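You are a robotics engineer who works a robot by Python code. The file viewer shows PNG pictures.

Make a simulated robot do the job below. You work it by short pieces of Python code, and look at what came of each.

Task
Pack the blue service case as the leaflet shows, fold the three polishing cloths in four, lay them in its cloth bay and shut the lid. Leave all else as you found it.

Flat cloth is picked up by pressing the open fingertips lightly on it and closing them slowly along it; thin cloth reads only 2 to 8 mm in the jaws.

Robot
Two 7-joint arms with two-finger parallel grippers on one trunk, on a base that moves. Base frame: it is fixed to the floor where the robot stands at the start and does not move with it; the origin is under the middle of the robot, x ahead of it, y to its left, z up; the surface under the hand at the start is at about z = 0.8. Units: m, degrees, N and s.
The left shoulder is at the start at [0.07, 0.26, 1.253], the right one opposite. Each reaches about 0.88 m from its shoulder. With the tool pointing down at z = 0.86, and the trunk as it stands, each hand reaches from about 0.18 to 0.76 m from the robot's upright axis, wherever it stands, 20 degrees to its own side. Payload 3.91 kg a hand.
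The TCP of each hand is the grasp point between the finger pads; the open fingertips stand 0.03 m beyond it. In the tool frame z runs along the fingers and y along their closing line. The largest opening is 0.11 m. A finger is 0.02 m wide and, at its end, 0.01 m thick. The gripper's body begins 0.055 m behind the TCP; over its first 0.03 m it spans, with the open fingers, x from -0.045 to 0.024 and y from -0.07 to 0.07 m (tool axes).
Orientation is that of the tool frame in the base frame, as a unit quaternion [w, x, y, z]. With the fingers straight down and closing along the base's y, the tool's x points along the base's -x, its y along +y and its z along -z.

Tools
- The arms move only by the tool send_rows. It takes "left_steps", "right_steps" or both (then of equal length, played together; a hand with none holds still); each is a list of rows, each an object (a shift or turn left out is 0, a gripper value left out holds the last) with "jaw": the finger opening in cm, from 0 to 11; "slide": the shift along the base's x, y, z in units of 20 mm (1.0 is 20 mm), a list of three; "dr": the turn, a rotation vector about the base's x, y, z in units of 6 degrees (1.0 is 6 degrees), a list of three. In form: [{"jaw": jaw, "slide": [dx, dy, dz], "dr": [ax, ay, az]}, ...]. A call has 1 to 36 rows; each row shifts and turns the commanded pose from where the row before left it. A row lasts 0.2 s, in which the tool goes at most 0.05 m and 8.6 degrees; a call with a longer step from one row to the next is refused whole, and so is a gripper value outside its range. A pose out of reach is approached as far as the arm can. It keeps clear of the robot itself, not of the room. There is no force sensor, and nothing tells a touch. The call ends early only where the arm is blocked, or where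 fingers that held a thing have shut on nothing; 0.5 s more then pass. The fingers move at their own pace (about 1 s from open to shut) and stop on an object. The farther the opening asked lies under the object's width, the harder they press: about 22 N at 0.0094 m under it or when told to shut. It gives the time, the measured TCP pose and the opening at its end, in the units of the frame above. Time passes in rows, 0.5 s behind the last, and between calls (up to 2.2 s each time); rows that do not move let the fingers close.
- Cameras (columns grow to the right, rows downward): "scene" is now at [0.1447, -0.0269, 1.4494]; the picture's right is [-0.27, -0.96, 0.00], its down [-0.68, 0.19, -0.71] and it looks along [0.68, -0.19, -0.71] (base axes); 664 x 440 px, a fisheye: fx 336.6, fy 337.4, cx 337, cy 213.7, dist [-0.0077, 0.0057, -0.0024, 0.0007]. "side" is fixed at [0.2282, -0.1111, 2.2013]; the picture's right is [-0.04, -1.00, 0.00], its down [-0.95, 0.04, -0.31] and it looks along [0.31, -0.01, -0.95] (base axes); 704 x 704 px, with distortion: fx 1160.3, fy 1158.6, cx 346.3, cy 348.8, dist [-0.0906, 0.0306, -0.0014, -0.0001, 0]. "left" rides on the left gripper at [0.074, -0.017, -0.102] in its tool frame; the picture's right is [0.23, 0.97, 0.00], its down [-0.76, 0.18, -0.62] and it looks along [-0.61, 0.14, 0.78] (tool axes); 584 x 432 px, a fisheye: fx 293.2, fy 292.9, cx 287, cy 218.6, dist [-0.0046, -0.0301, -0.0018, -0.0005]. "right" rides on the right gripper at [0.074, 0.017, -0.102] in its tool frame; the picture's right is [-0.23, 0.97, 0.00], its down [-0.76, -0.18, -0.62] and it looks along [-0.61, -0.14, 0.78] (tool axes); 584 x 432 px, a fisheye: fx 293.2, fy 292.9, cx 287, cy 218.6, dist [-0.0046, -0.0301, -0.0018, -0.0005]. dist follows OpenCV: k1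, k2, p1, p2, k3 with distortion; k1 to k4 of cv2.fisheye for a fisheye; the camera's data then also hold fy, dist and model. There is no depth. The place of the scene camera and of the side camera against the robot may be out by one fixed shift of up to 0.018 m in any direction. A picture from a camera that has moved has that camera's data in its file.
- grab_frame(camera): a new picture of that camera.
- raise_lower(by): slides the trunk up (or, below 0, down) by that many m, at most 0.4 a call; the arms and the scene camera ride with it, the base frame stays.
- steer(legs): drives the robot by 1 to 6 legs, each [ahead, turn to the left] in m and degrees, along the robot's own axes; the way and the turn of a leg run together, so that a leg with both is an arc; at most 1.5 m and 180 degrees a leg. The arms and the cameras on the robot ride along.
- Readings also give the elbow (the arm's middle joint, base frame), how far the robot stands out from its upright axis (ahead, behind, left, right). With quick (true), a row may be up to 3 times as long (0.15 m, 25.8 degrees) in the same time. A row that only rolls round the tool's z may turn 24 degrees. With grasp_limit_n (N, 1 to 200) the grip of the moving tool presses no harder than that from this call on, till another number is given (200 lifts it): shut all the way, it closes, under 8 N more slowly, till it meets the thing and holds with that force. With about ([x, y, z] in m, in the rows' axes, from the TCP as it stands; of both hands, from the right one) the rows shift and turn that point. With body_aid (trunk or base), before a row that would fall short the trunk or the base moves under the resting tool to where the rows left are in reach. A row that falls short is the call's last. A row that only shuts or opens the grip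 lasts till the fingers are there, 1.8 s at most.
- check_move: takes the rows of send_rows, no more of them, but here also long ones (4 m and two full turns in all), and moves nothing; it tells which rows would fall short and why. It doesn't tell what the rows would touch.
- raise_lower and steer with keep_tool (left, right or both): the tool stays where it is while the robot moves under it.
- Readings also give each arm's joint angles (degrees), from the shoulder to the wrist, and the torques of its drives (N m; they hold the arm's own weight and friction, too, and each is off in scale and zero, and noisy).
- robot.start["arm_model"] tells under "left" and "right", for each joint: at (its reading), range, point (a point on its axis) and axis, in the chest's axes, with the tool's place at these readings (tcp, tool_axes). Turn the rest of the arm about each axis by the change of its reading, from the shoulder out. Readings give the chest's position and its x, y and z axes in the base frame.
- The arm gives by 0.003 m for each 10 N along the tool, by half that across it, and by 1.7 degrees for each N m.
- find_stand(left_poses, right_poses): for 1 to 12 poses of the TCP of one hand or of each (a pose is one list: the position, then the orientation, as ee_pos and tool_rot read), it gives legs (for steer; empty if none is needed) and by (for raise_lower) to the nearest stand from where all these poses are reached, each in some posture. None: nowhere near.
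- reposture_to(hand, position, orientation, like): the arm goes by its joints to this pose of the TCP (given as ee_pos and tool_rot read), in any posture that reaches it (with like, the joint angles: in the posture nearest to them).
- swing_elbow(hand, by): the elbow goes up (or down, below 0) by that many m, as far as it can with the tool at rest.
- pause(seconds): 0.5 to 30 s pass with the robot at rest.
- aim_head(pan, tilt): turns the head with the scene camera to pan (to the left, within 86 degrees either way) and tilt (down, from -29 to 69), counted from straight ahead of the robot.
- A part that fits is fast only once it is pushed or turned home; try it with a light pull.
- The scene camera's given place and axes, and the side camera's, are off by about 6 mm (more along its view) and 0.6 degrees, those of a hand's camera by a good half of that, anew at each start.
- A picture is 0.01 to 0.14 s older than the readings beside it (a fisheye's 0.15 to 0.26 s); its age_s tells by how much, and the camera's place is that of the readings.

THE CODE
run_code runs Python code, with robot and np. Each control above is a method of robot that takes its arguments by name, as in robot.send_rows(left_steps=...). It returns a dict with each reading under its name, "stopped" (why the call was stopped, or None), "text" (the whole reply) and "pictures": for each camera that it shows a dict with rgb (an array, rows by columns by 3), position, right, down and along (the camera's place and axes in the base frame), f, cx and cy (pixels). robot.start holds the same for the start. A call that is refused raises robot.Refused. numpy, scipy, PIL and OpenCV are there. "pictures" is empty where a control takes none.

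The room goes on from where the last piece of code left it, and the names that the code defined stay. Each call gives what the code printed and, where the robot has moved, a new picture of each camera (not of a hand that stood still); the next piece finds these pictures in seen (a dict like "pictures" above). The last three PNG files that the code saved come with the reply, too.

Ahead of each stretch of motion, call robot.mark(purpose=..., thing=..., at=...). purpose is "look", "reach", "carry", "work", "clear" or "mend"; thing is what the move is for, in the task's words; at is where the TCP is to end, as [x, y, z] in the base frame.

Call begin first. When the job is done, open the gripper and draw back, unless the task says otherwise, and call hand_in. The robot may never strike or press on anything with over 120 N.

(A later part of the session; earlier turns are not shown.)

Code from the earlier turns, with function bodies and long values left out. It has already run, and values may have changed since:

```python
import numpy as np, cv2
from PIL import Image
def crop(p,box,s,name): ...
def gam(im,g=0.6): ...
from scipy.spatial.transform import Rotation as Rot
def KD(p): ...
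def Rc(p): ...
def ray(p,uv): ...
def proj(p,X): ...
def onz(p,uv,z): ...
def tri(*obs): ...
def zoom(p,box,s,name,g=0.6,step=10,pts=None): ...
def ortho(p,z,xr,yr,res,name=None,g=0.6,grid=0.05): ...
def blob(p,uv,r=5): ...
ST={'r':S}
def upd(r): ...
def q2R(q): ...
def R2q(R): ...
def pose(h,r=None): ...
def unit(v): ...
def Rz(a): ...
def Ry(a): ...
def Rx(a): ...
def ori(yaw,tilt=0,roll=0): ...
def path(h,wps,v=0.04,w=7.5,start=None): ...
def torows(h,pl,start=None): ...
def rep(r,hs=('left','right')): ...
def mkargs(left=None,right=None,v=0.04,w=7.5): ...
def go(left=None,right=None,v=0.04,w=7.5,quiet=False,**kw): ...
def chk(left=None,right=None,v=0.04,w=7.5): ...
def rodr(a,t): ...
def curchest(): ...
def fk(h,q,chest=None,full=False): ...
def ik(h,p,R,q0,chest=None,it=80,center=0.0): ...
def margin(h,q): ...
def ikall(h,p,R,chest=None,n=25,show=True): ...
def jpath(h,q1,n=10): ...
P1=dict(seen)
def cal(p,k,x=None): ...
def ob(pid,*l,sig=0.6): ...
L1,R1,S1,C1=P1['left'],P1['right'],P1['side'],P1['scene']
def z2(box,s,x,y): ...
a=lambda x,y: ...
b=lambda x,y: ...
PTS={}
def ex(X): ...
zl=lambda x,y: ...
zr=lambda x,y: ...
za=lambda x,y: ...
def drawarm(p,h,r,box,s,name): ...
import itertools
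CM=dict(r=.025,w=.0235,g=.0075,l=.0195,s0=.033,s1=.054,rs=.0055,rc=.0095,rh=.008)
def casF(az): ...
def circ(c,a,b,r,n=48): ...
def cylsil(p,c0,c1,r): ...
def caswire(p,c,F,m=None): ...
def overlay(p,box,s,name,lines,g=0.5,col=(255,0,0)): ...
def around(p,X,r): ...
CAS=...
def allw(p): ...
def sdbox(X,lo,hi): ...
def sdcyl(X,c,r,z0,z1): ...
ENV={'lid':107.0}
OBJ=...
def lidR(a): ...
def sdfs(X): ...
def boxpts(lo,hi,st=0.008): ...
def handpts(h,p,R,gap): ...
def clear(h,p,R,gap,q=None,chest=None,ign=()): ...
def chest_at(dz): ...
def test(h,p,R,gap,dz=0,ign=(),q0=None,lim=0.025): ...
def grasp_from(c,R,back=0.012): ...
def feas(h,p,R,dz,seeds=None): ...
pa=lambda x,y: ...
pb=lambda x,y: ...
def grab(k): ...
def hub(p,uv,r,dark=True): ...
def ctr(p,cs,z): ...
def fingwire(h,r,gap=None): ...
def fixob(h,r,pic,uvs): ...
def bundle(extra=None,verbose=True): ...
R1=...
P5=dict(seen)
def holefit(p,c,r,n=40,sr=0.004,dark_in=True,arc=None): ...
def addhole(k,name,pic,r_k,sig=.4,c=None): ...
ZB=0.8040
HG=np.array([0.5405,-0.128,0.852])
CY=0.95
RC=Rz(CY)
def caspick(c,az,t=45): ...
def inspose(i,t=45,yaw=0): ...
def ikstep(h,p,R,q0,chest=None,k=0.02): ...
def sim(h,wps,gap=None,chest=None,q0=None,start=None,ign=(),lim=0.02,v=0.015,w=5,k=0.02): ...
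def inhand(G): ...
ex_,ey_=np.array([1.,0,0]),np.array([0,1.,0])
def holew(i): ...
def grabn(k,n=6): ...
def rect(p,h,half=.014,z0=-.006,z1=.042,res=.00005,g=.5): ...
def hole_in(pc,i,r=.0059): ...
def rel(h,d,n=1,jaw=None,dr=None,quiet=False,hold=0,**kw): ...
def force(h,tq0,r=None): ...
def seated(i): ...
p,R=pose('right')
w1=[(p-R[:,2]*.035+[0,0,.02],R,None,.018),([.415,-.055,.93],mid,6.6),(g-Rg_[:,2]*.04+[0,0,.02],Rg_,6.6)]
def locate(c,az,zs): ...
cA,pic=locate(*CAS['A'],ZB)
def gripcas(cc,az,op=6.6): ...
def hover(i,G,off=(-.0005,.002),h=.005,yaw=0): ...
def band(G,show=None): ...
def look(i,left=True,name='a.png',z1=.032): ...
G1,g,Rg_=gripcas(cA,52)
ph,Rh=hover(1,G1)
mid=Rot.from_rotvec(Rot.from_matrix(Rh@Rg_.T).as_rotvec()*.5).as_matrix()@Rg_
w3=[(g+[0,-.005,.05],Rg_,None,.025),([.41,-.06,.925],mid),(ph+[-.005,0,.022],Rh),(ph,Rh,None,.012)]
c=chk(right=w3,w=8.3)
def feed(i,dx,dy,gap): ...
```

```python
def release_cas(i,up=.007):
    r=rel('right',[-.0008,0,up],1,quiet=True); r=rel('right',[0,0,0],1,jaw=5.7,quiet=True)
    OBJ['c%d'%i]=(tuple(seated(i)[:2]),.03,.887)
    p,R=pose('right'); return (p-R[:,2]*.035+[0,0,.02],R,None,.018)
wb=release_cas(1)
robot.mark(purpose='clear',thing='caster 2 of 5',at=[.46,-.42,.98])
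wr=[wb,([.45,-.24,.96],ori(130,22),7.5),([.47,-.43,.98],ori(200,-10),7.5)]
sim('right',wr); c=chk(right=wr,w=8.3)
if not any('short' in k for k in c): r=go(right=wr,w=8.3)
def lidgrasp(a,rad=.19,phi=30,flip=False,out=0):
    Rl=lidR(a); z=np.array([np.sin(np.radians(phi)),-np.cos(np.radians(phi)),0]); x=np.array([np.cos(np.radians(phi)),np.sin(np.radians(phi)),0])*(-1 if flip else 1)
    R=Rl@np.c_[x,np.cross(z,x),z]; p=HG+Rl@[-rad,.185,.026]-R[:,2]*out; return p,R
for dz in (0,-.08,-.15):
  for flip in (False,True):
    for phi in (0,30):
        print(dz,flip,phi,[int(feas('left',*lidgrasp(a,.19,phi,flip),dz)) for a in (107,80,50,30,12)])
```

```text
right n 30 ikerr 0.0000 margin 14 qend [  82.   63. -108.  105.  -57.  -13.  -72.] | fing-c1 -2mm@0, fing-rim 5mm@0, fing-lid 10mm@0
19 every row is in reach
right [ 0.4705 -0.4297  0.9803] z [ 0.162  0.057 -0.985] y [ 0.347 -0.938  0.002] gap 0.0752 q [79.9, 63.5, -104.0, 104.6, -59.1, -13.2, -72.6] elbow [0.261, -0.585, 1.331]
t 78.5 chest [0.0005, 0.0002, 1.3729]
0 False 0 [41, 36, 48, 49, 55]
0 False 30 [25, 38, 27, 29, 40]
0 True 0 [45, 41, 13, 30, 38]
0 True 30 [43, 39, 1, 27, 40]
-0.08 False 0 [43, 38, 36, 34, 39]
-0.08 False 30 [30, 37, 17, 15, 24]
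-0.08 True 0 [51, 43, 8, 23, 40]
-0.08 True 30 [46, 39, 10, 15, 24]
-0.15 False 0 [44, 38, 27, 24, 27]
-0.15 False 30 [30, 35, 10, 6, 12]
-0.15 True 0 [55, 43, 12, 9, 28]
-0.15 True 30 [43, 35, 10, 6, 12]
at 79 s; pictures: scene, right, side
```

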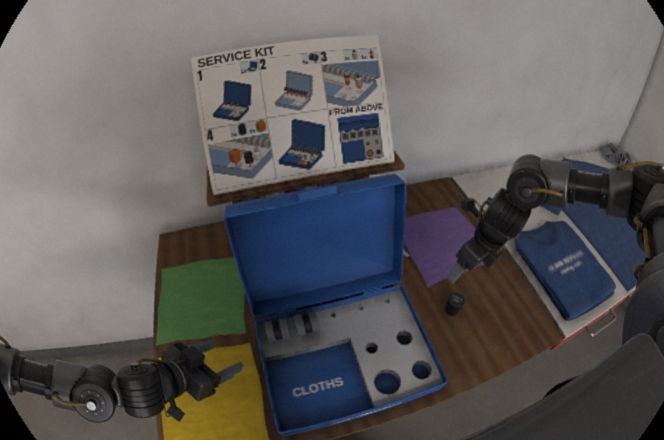

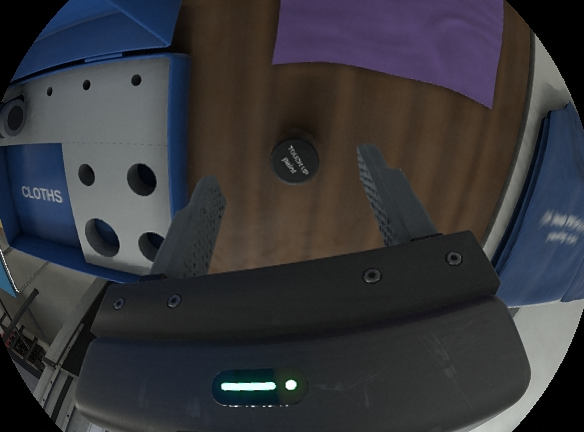

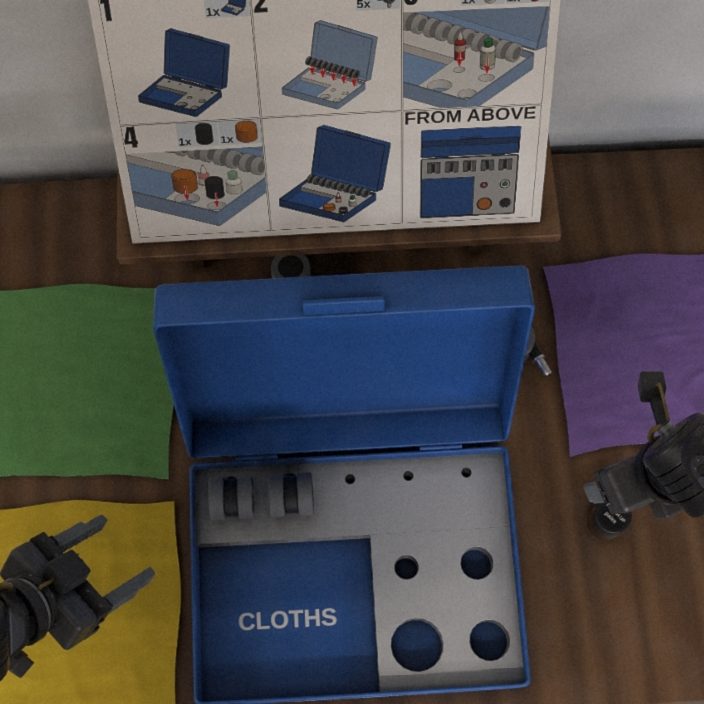

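```python
P9=dict(seen)
def boxw(lo,hi,R,o,n=10):
    cs=list(itertools.product(*zip(lo,hi))); L=[]
    for a_,b_ in itertools.combinations(cs,2):
        if sum(np.array(a_)!=np.array(b_))==1: L.append(np.linspace(a_,b_,n)@R.T+o)
    return L
LT=.052
def lidw(a): return boxw((-.278,-.19,0),(-.003,.19,LT),lidR(a),HG)+boxw((-.278,-.19,-.05),(-.003,.19,0),RC,HG)+[np.linspace([0,-.19,0],[0,.19,0],10)@RC.T+HG]
overlay(cal(P5['left'],'left'),(20,0,240,330),3.5,'a.png',lidw(107))
overlay(cal(R1,'right'),(390,30,584,260),5,'b.png',lidw(107))
overlay(cal(P9['side'],'side'),(140,250,560,704),2.5,'c.png',lidw(107));
```

```text
Traceback (most recent call last):
  File "code60", line 11, in <module>
    overlay(cal(R1,'right'),(390,30,584,260),5,'b.png',lidw(107))
            ~~~^^^^^^^^^^^^
  File "code15", line 5, in cal
    R=Rc(p); R2=R@cv2.Rodrigues(np.array(x[3:],float))[0]
  File "code3", line 7, in Rc
    R=np.array([p['right'],p['down'],p['along']],float).T
                ~^^^^^^^^^
IndexError: only integers, slices (`:`), ellipsis (`...`), numpy.newaxis (`None`) and integer or boolean arrays are valid indices
at 79 s; pictures: a.png
```

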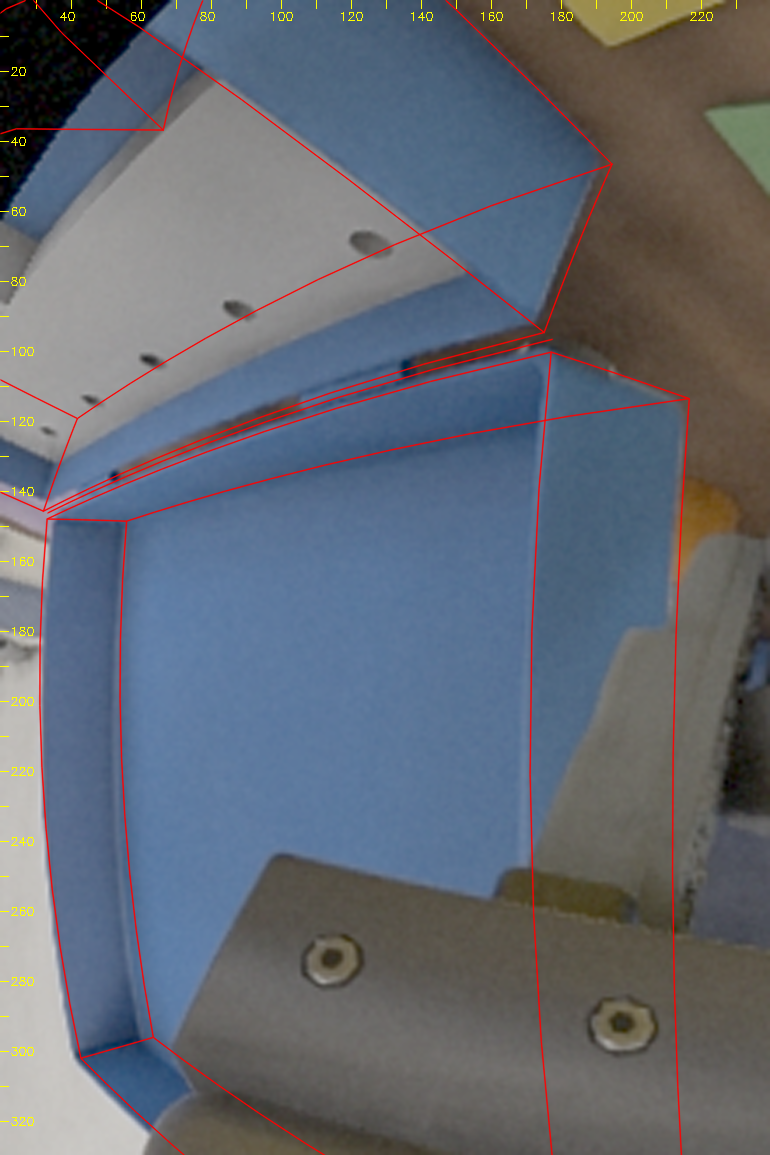

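```python
pc=cal(P1['right'],'right'); overlay(pc,(390,30,584,260),5,'a.png',lidw(107))
pc=cal(P1['left'],'left'); overlay(pc,(0,40,160,380),3.2,'b.png',lidw(107))
overlay(cal(P9['side'],'side'),(140,250,560,704),2.5,'c.png',lidw(107));
```

```text
at 79 s; pictures: a.png, b.png, c.png
```

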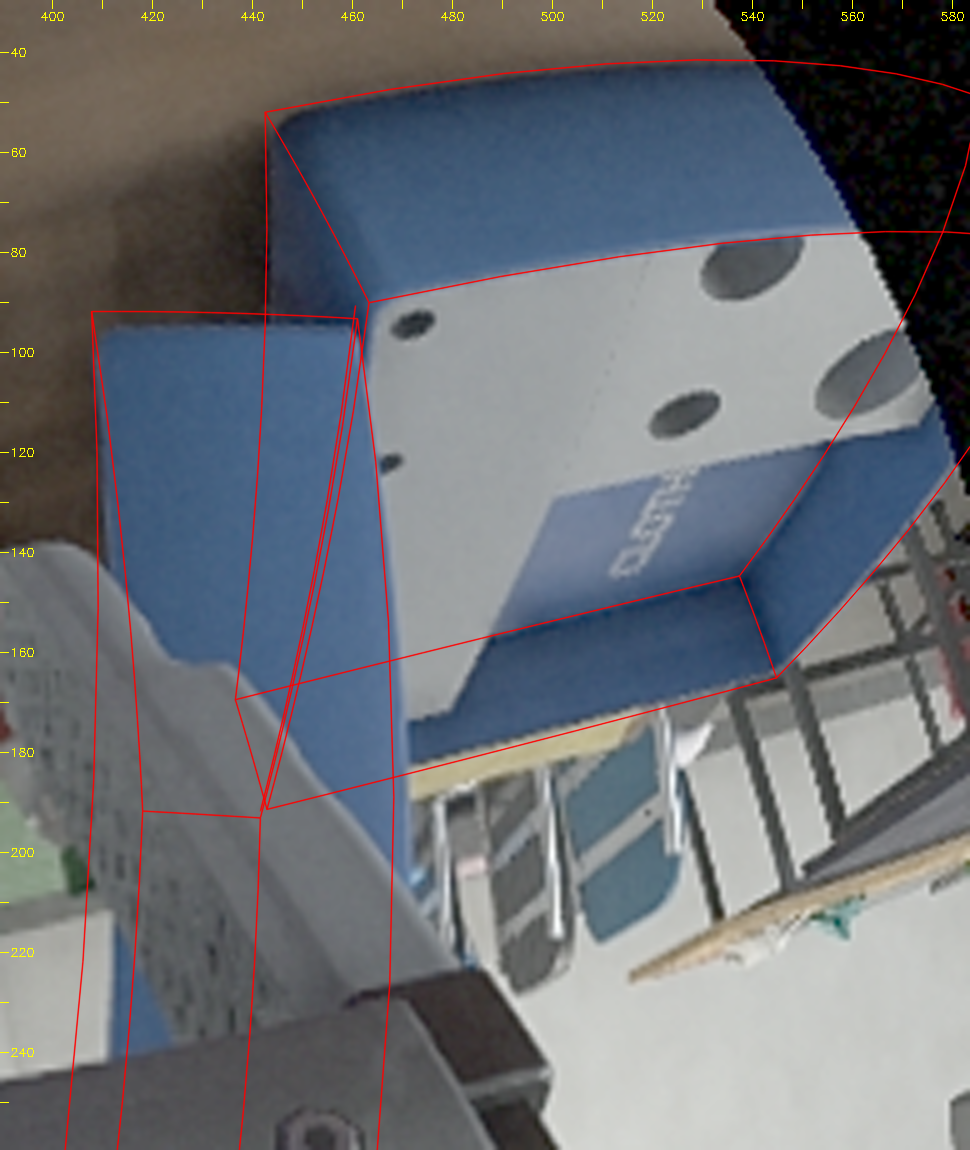

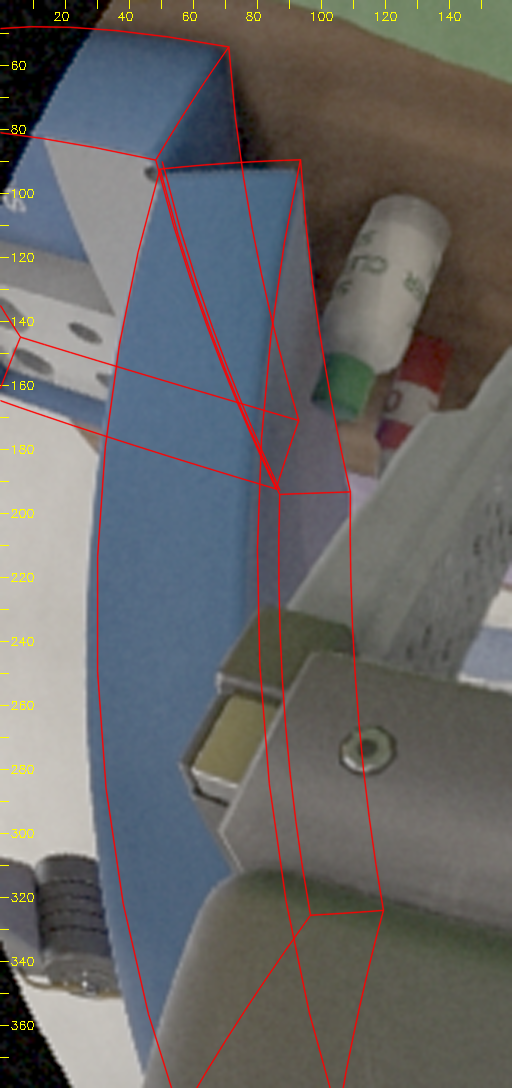

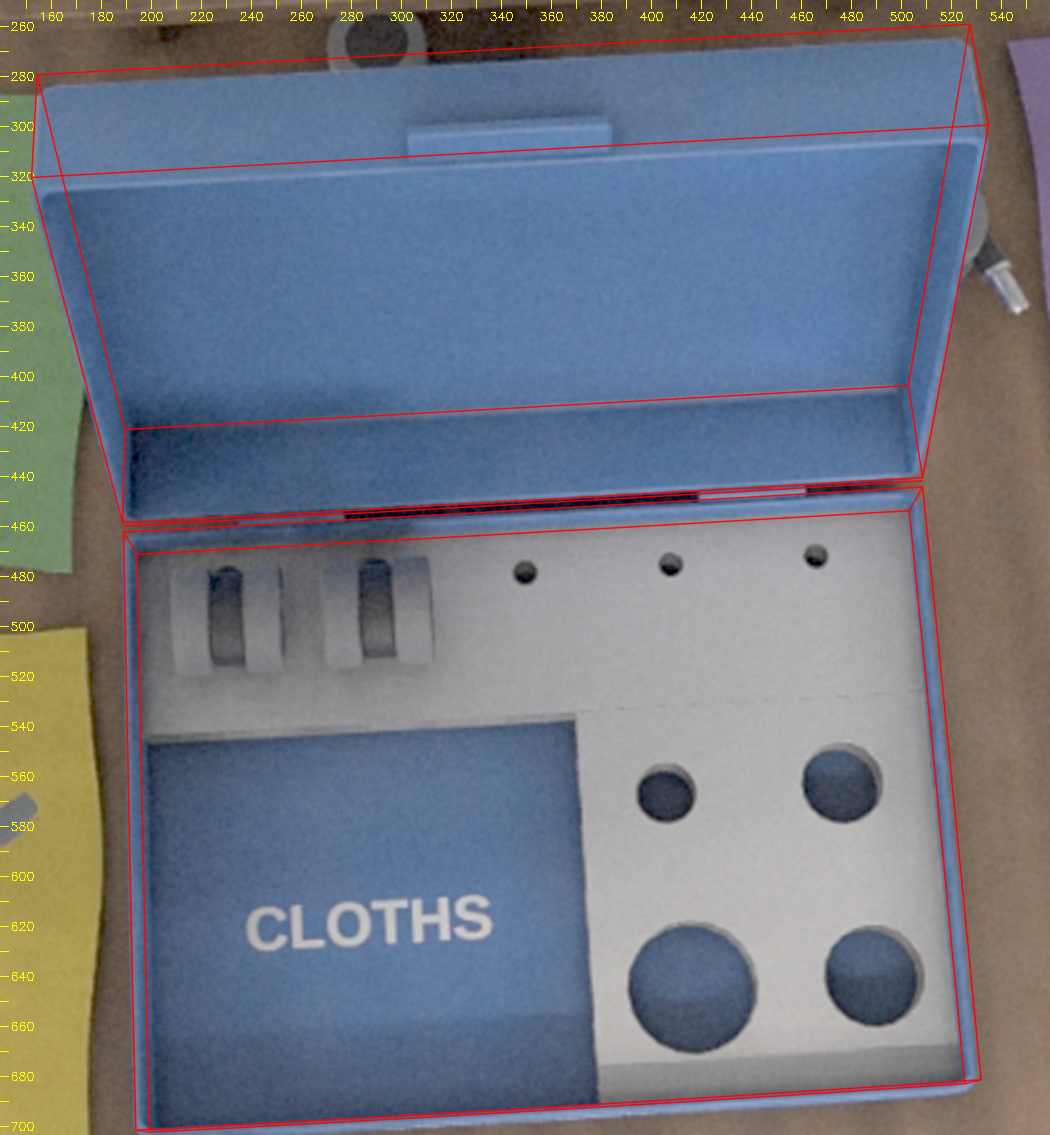

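```python
HG=np.array([0.5398,-0.128,0.852]); ENV['lid']=106
PHI=10
pg,Rl=lidgrasp(106,.19,PHI); pp,_=lidgrasp(106,.19,PHI,out=.06)
wl=[(pp+[-.03,.02,-.015],Rl,8.5),(pp,Rl,8.5),(pg,Rl,8.5,.02)]
q1=sim('left',wl,lim=.03)
arc=[lidgrasp(a,.19,PHI) for a in np.linspace(106,13,16)[1:]]
q2=sim('left',arc,gap=.056,q0=q1,start=(pg,Rl),ign=('lid',),lim=.03)
c=chk(left=wl+arc,w=8)
```

```text
left n 19 ikerr 0.0000 margin 25 qend [  65.   24. -100.   58.   -1.   54.   76.] | fing-lid 16mm@18, body-shelf 26mm@18
left n 30 ikerr 0.0000 margin 39 qend [  37.   38. -107.   94.   24.   26.  -37.] | fing-rim 24mm@29
26 every row is in reach
at 79 s; pictures: scene, side
```

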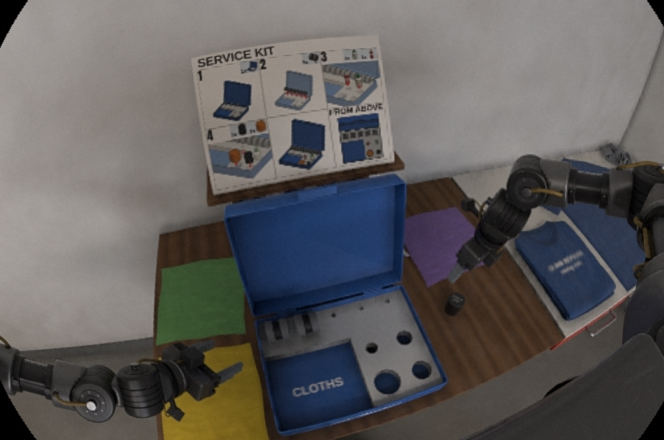

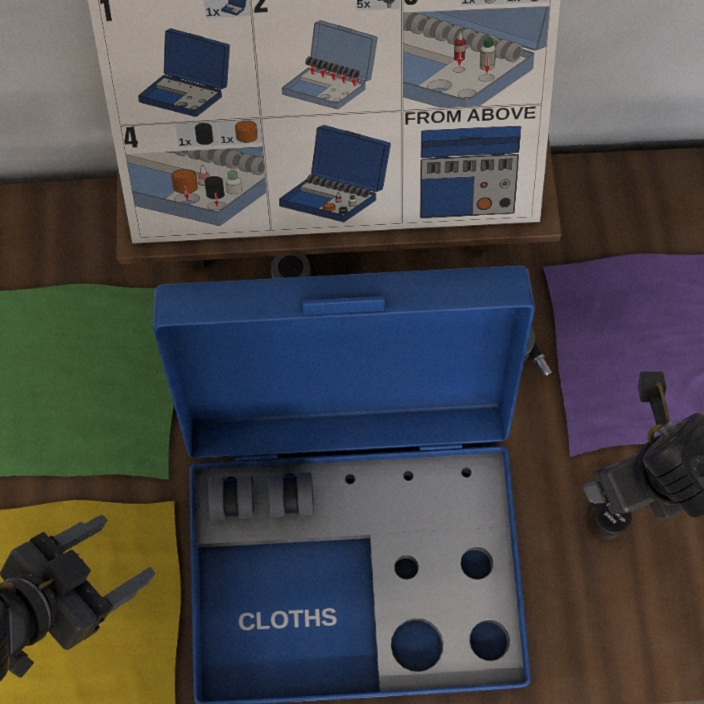

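```python
robot.mark(purpose='reach',thing='lid of the service case',at=pg.tolist())
r=go(left=wl[:2]+[(pg,Rl,8.5,.02)],w=8)
pc=cal(grabn('left',2),'left'); overlay(pc,(100,0,480,300),3,'a.png',lidw(106)+fingwire('left',ST['r']));
```

```text
left [0.6144 0.0576 1.0274] z [-0.031 -0.985 -0.17 ] y [ 0.961  0.017 -0.278] gap 0.0846 q [66.4, 23.7, -106.5, 57.6, 9.5, 53.2, 84.0] elbow [0.395, 0.385, 1.221]
t 81.3 chest [0.0001, -0.0002, 1.3723]
at 81 s; pictures: scene, left, side, a.png
```

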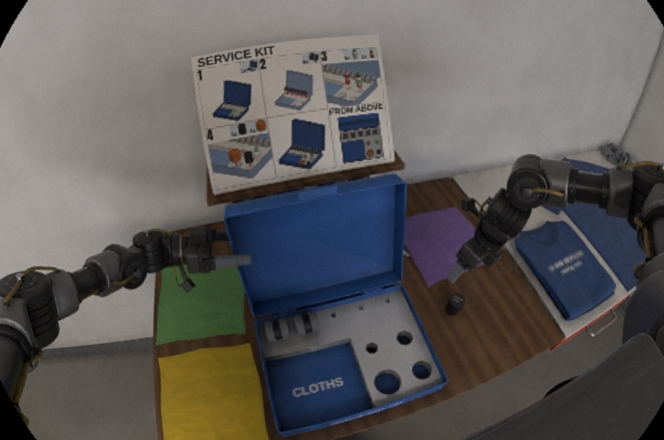

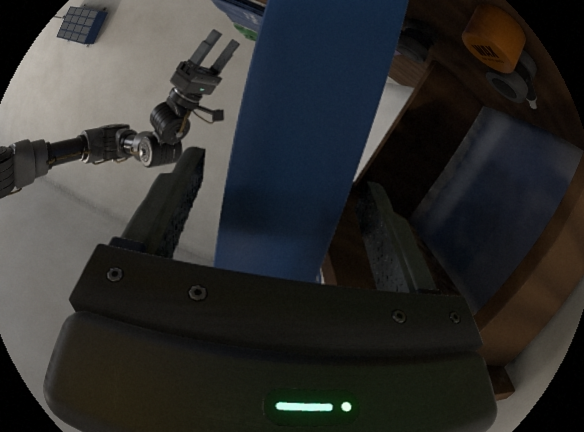

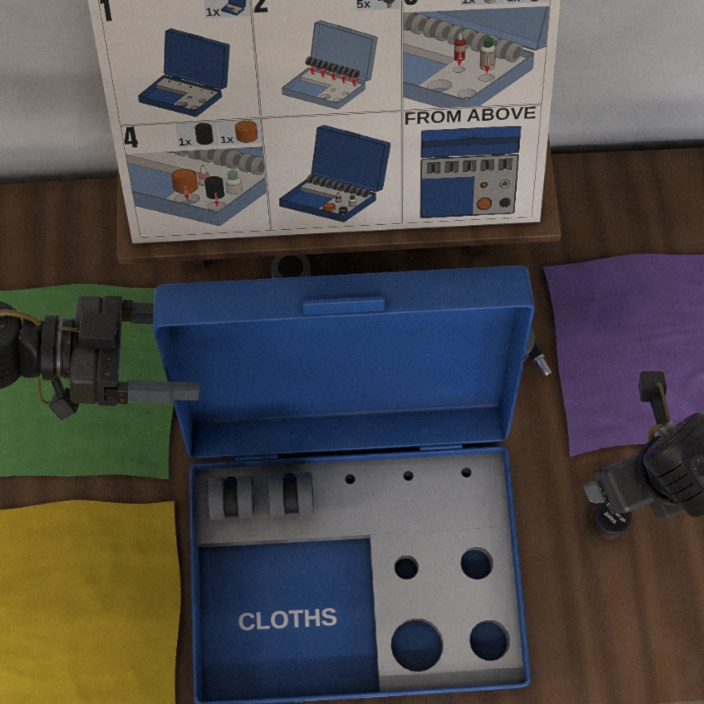

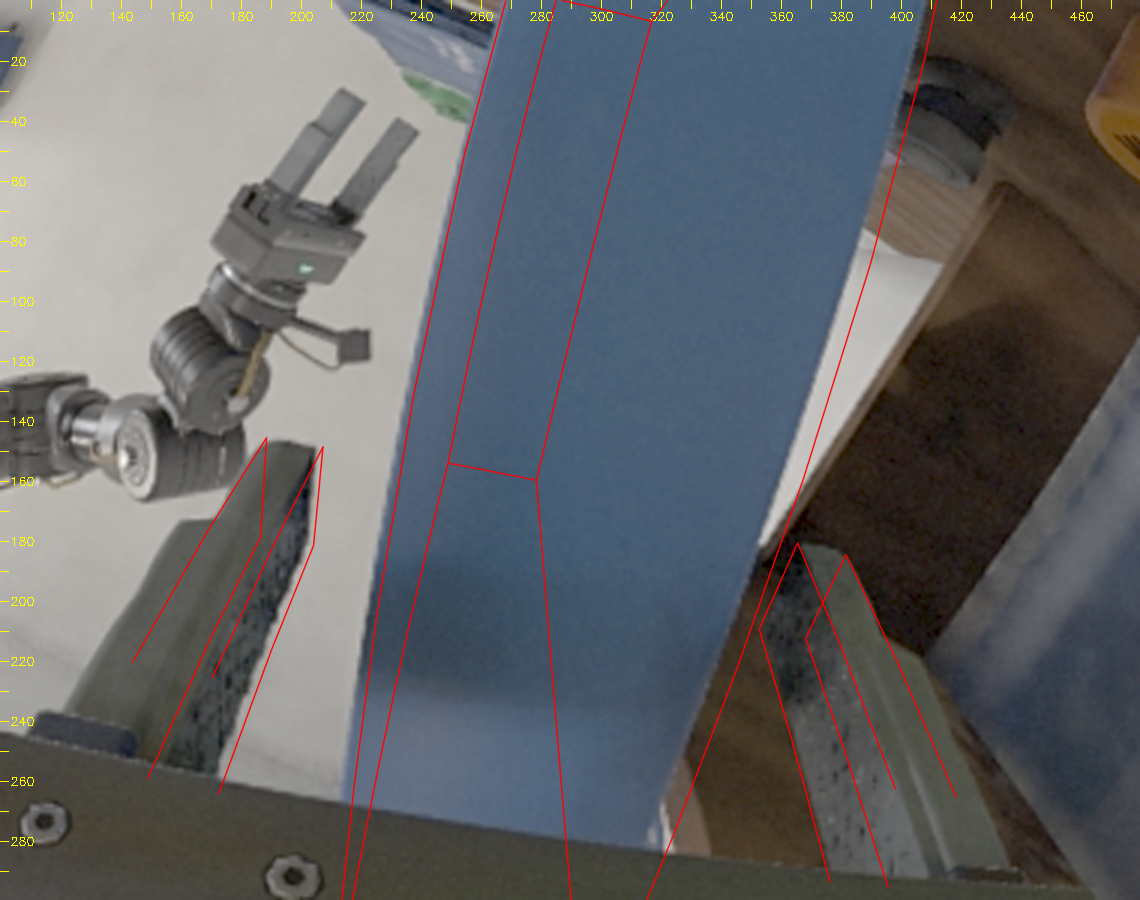

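```python
def lidgrasp(a,rad=.19,phi=10,flip=False,out=0):
    Rl=lidR(a); z=np.array([np.sin(np.radians(phi)),-np.cos(np.radians(phi)),0]); x=np.array([np.cos(np.radians(phi)),np.sin(np.radians(phi)),0])*(-1 if flip else 1)
    R=Rl@np.c_[x,np.cross(z,x),z]; p=HG+Rl@[-rad,.185,.025]-R[:,2]*out; return p,R
robot.mark(purpose='work',thing='lid, swung forward to reach the parts behind it',at=lidgrasp(13)[0].tolist())
tql=np.array(ST['r']['left_joint torques'])
r=go(left=[(None,None,5.5)]+[lidgrasp(a) for a in (103,99,94,88)]); print(force('left',tql),lidgrasp(88)[0])
REF={k:holefit(cal(S1,'side'),PTS[k],rr)[0] for k,rr in (('pWax',.029),('pPnt',.023),('pCln',.019))}
def casemoved():
    Sn=cal(grabn('side',2),'side')
    for k,rr in (('pWax',.029),('pPnt',.023),('pCln',.019)): print(k,((holefit(Sn,PTS[k],rr)[0]-REF[k])[:2]*1000).round(1),end=' ')
    print()
casemoved()
```

```text
left [0.5545 0.0575 1.0432] z [ 0.03  -0.985 -0.17 ] y [0.999 0.024 0.037] gap 0.0547 q [70.8, 31.9, -116.5, 80.5, 18.5, 35.7, 67.4] elbow [0.383, 0.436, 1.25]
t 83.2 chest [-0.0002, 0.0001, 1.3737]
[-1.6 -0.5 -1.1] [0.5551 0.0573 1.0428]
pWax [-0.1  0.1] pPnt [0.1 0. ] pCln [0. 0.]
at 83 s; pictures: scene, left, side
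```

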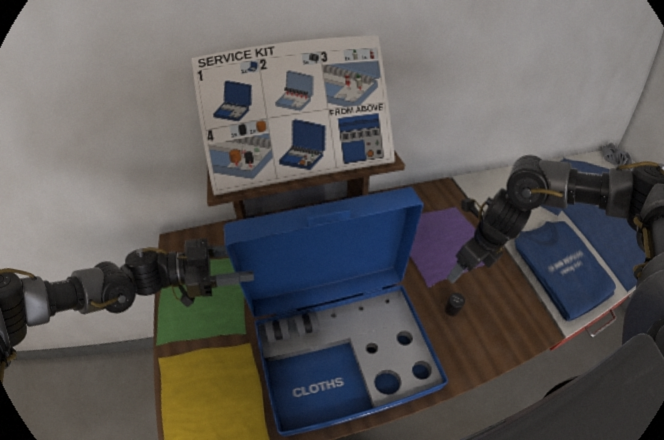

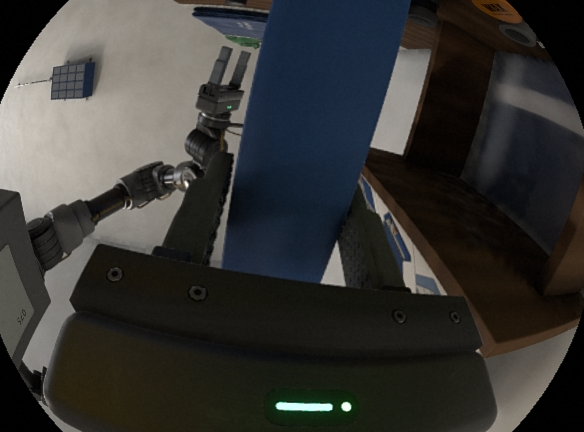

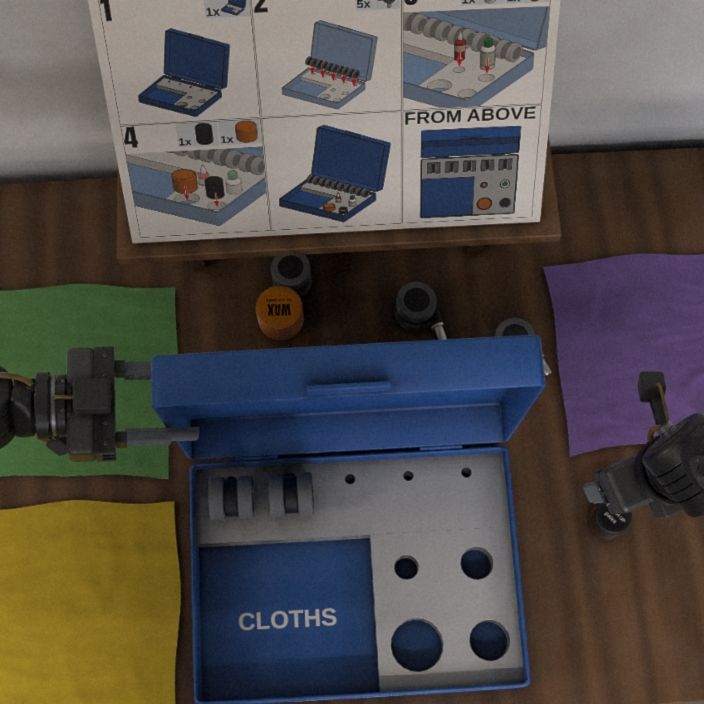

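```python
r=go(left=[lidgrasp(a) for a in list(np.linspace(88,16,11)[1:])+[11]],w=8); ENV['lid']=11; print(force('left',tql))
P10={'side':grabn('side',3),'scene':grabn('scene',3),'left':grab('left')}
ortho(cal(P10['side'],'side'),.85,(.52,.88),(-.44,.08),.0004,'a.png',g=.45,grid=.02);
zoom(P10['scene'],(225,190,435,320),6,'b.png',g=.45);
```

```text
left [0.3548 0.0541 0.9124] z [ 0.187 -0.982 -0.038] y [ 0.188 -0.002  0.982] gap 0.0551 q [44.1, 34.3, -123.4, 91.6, 39.8, 23.9, -32.8] elbow [0.285, 0.452, 1.126]
t 85.8 chest [0.0002, -0.0001, 1.3732]
[-14.7   7.1   1.7]
at 86 s; pictures: scene, left, side, a.png, b.png
```

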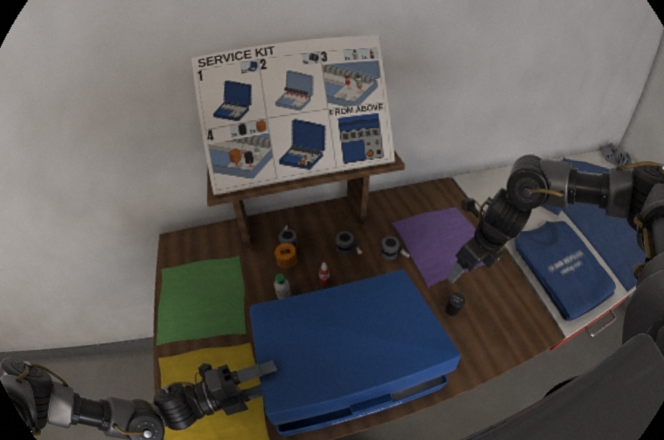

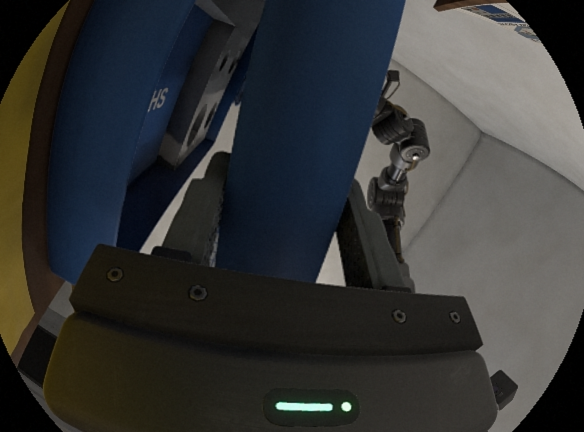

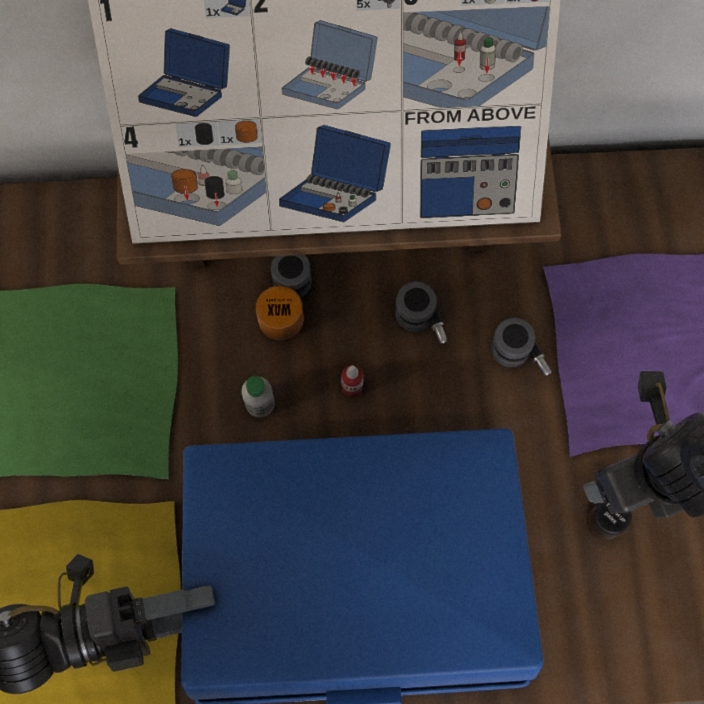

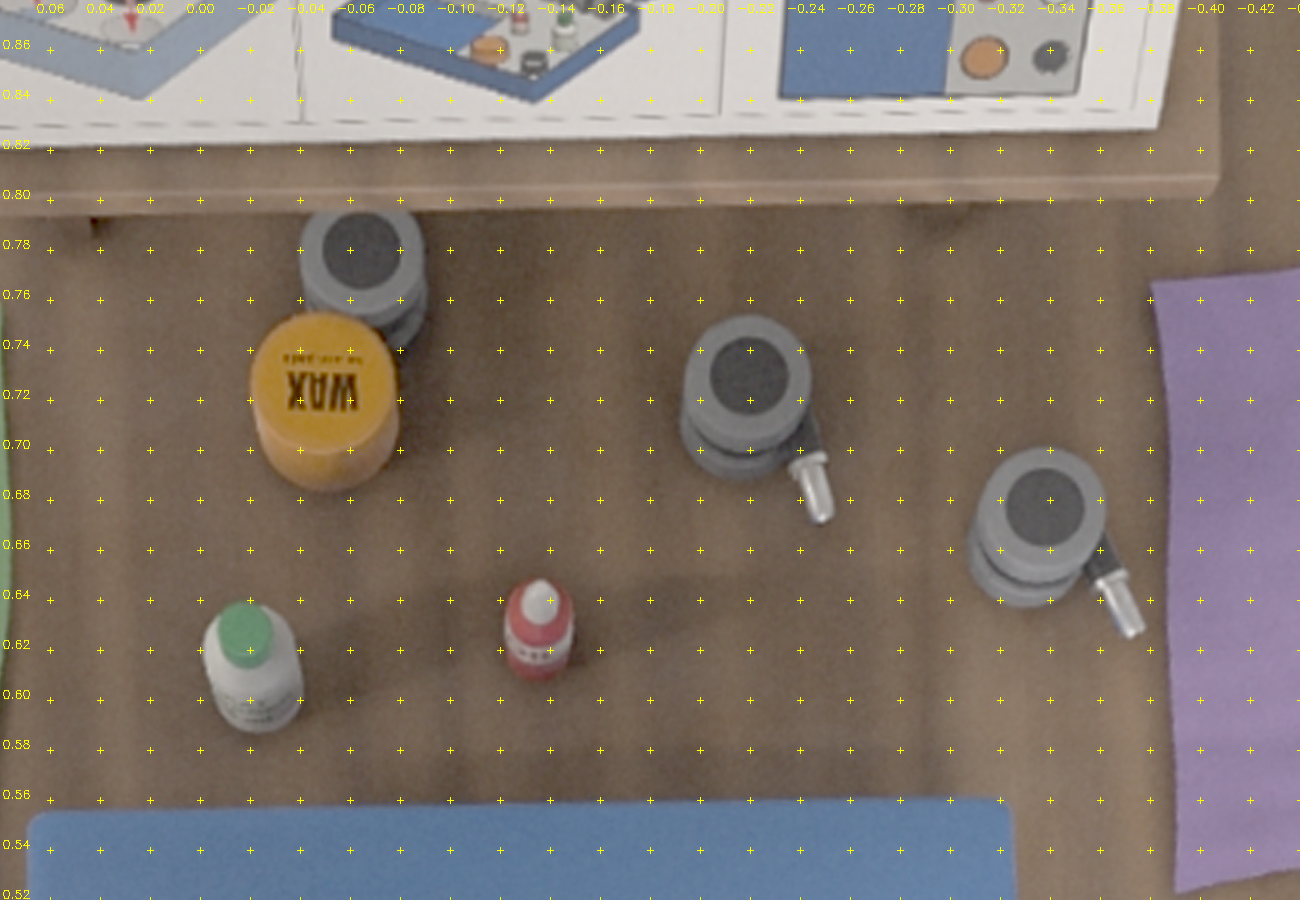

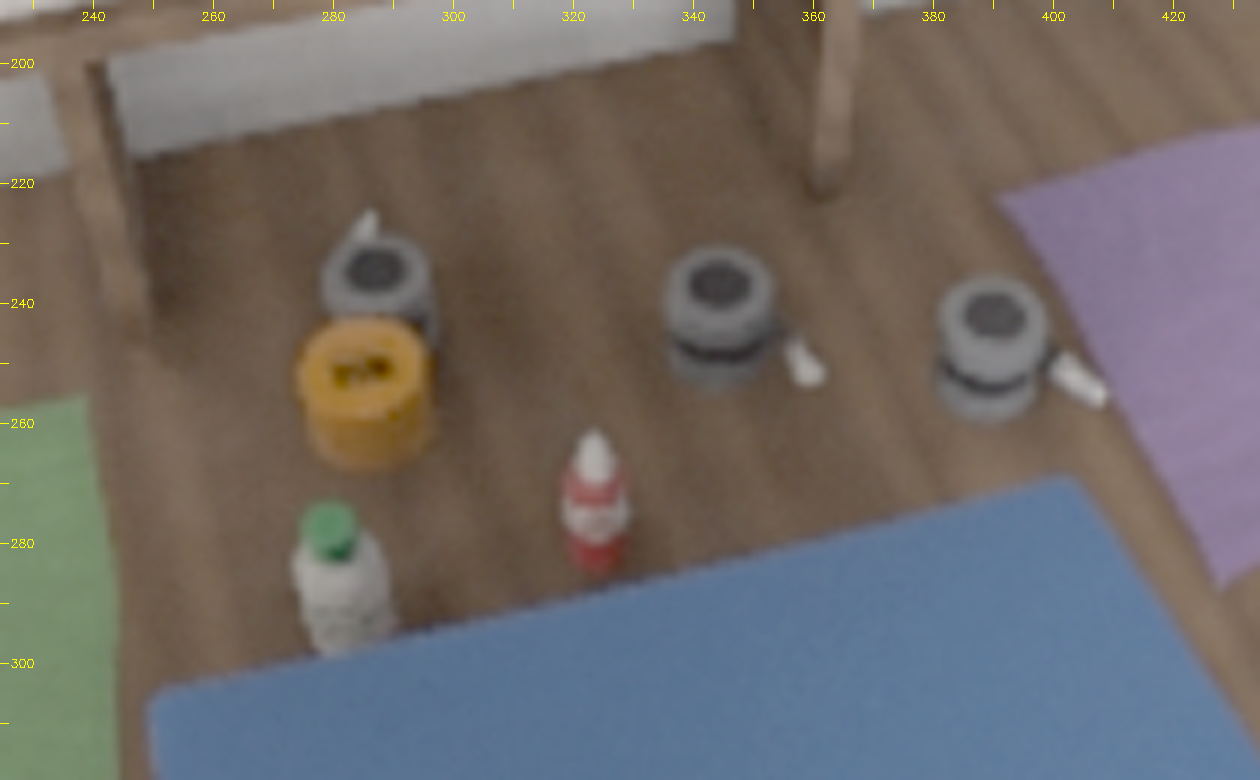

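```python
S10=cal(P10['side'],'side'); C10=cal(P10['scene'],'scene'); L1c=cal(P1['left'],'left'); R1c=cal(P1['right'],'right')
ZT=.8012
for k,az in (('C',-22),('D',204),('E',195)):
    c=holefit(S10,[*CAS[k][0][:2],ZT+.0478],.016); CAS[k]=(c[0]-[0,0,.0238],az); OBJ[k]=(tuple(c[0][:2]),.025,.85); print(k,c)
for k,rr in (('pOil',.0135),('pCln',.019),('pPnt',.023),('pWax',.029)): print(k,holefit(cal(S1,'side'),PTS[k],rr),holefit(cal(P9['right'],'right'),PTS[k],rr)[1])
print('wax',holefit(S10,[.729,-.0495,.845],.028,dark_in=False))
ez_=np.array([0,0,1.])
def cylw(p,c,r,z0,z1): a=np.array([c[0],c[1],z0]);b=np.array([c[0],c[1],z1]); return [circ(a,ex_,ey_,r),circ(b,ex_,ey_,r)]+cylsil(p,a,b,r)
RD={'wax':[(.7295,-.0495),[(.0283,0,.044)]],'cln':[(.6185,-.0215),[(.018,0,.06),(.01,.066,.082)]],'oil':[(.636,-.1345),[(.0125,0,.05),(.007,.055,.06),(.002,.06,.08)]],'paint':[(.452,-.435),[(.0215,0,.046)]]}
def rdw(p,ks): return sum([cylw(p,RD[k][0],r,ZT+a,ZT+b) for k in ks for r,a,b in RD[k][1]],[])
overlay(S10,(225,275,385,425),7,'a.png',rdw(S10,['wax','cln','oil']),g=.45)
overlay(L1c,(85,90,230,200),8,'b.png',rdw(L1c,['wax','cln','oil']),g=.45)
overlay(R1c,(320,130,420,215),10,'c.png',rdw(R1c,['wax','cln','oil']),g=.45);
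```

```text
C (array([ 0.7803, -0.0645,  0.849 ]), np.float64(0.015854484718743768), np.float64(9.470426574385848e-05))
D (array([ 0.6775, -0.338 ,  0.849 ]), np.float64(0.015890547188219372), np.float64(8.45941270450467e-05))
E (array([ 0.73  , -0.2195,  0.849 ]), np.float64(0.015824733511861613), np.float64(8.701908565702555e-05))
pOil (array([ 0.4037, -0.1895,  0.8286]), np.float64(0.014081415697112505), np.float64(0.0001589531166301247)) 0.014241523070674122
pCln (array([ 0.4049, -0.2725,  0.8286]), np.float64(0.019030349947103484), np.float64(0.0001764225460612178)) 0.019218911497124524
pPnt (array([ 0.3152, -0.281 ,  0.8286]), np.float64(0.023131153658155216), np.float64(0.00011958067664960027)) 0.022932927222566877
pWax (array([ 0.3136, -0.1969,  0.8286]), np.float64(0.0298315669711368), np.float64(0.00015107091421143713)) 0.030121126153908738
wax (array([ 0.7287, -0.0485,  0.845 ]), np.float64(0.028705504839523593), np.float64(0.00027434948495518377))
at 86 s; pictures: a.png, b.png, c.png
```

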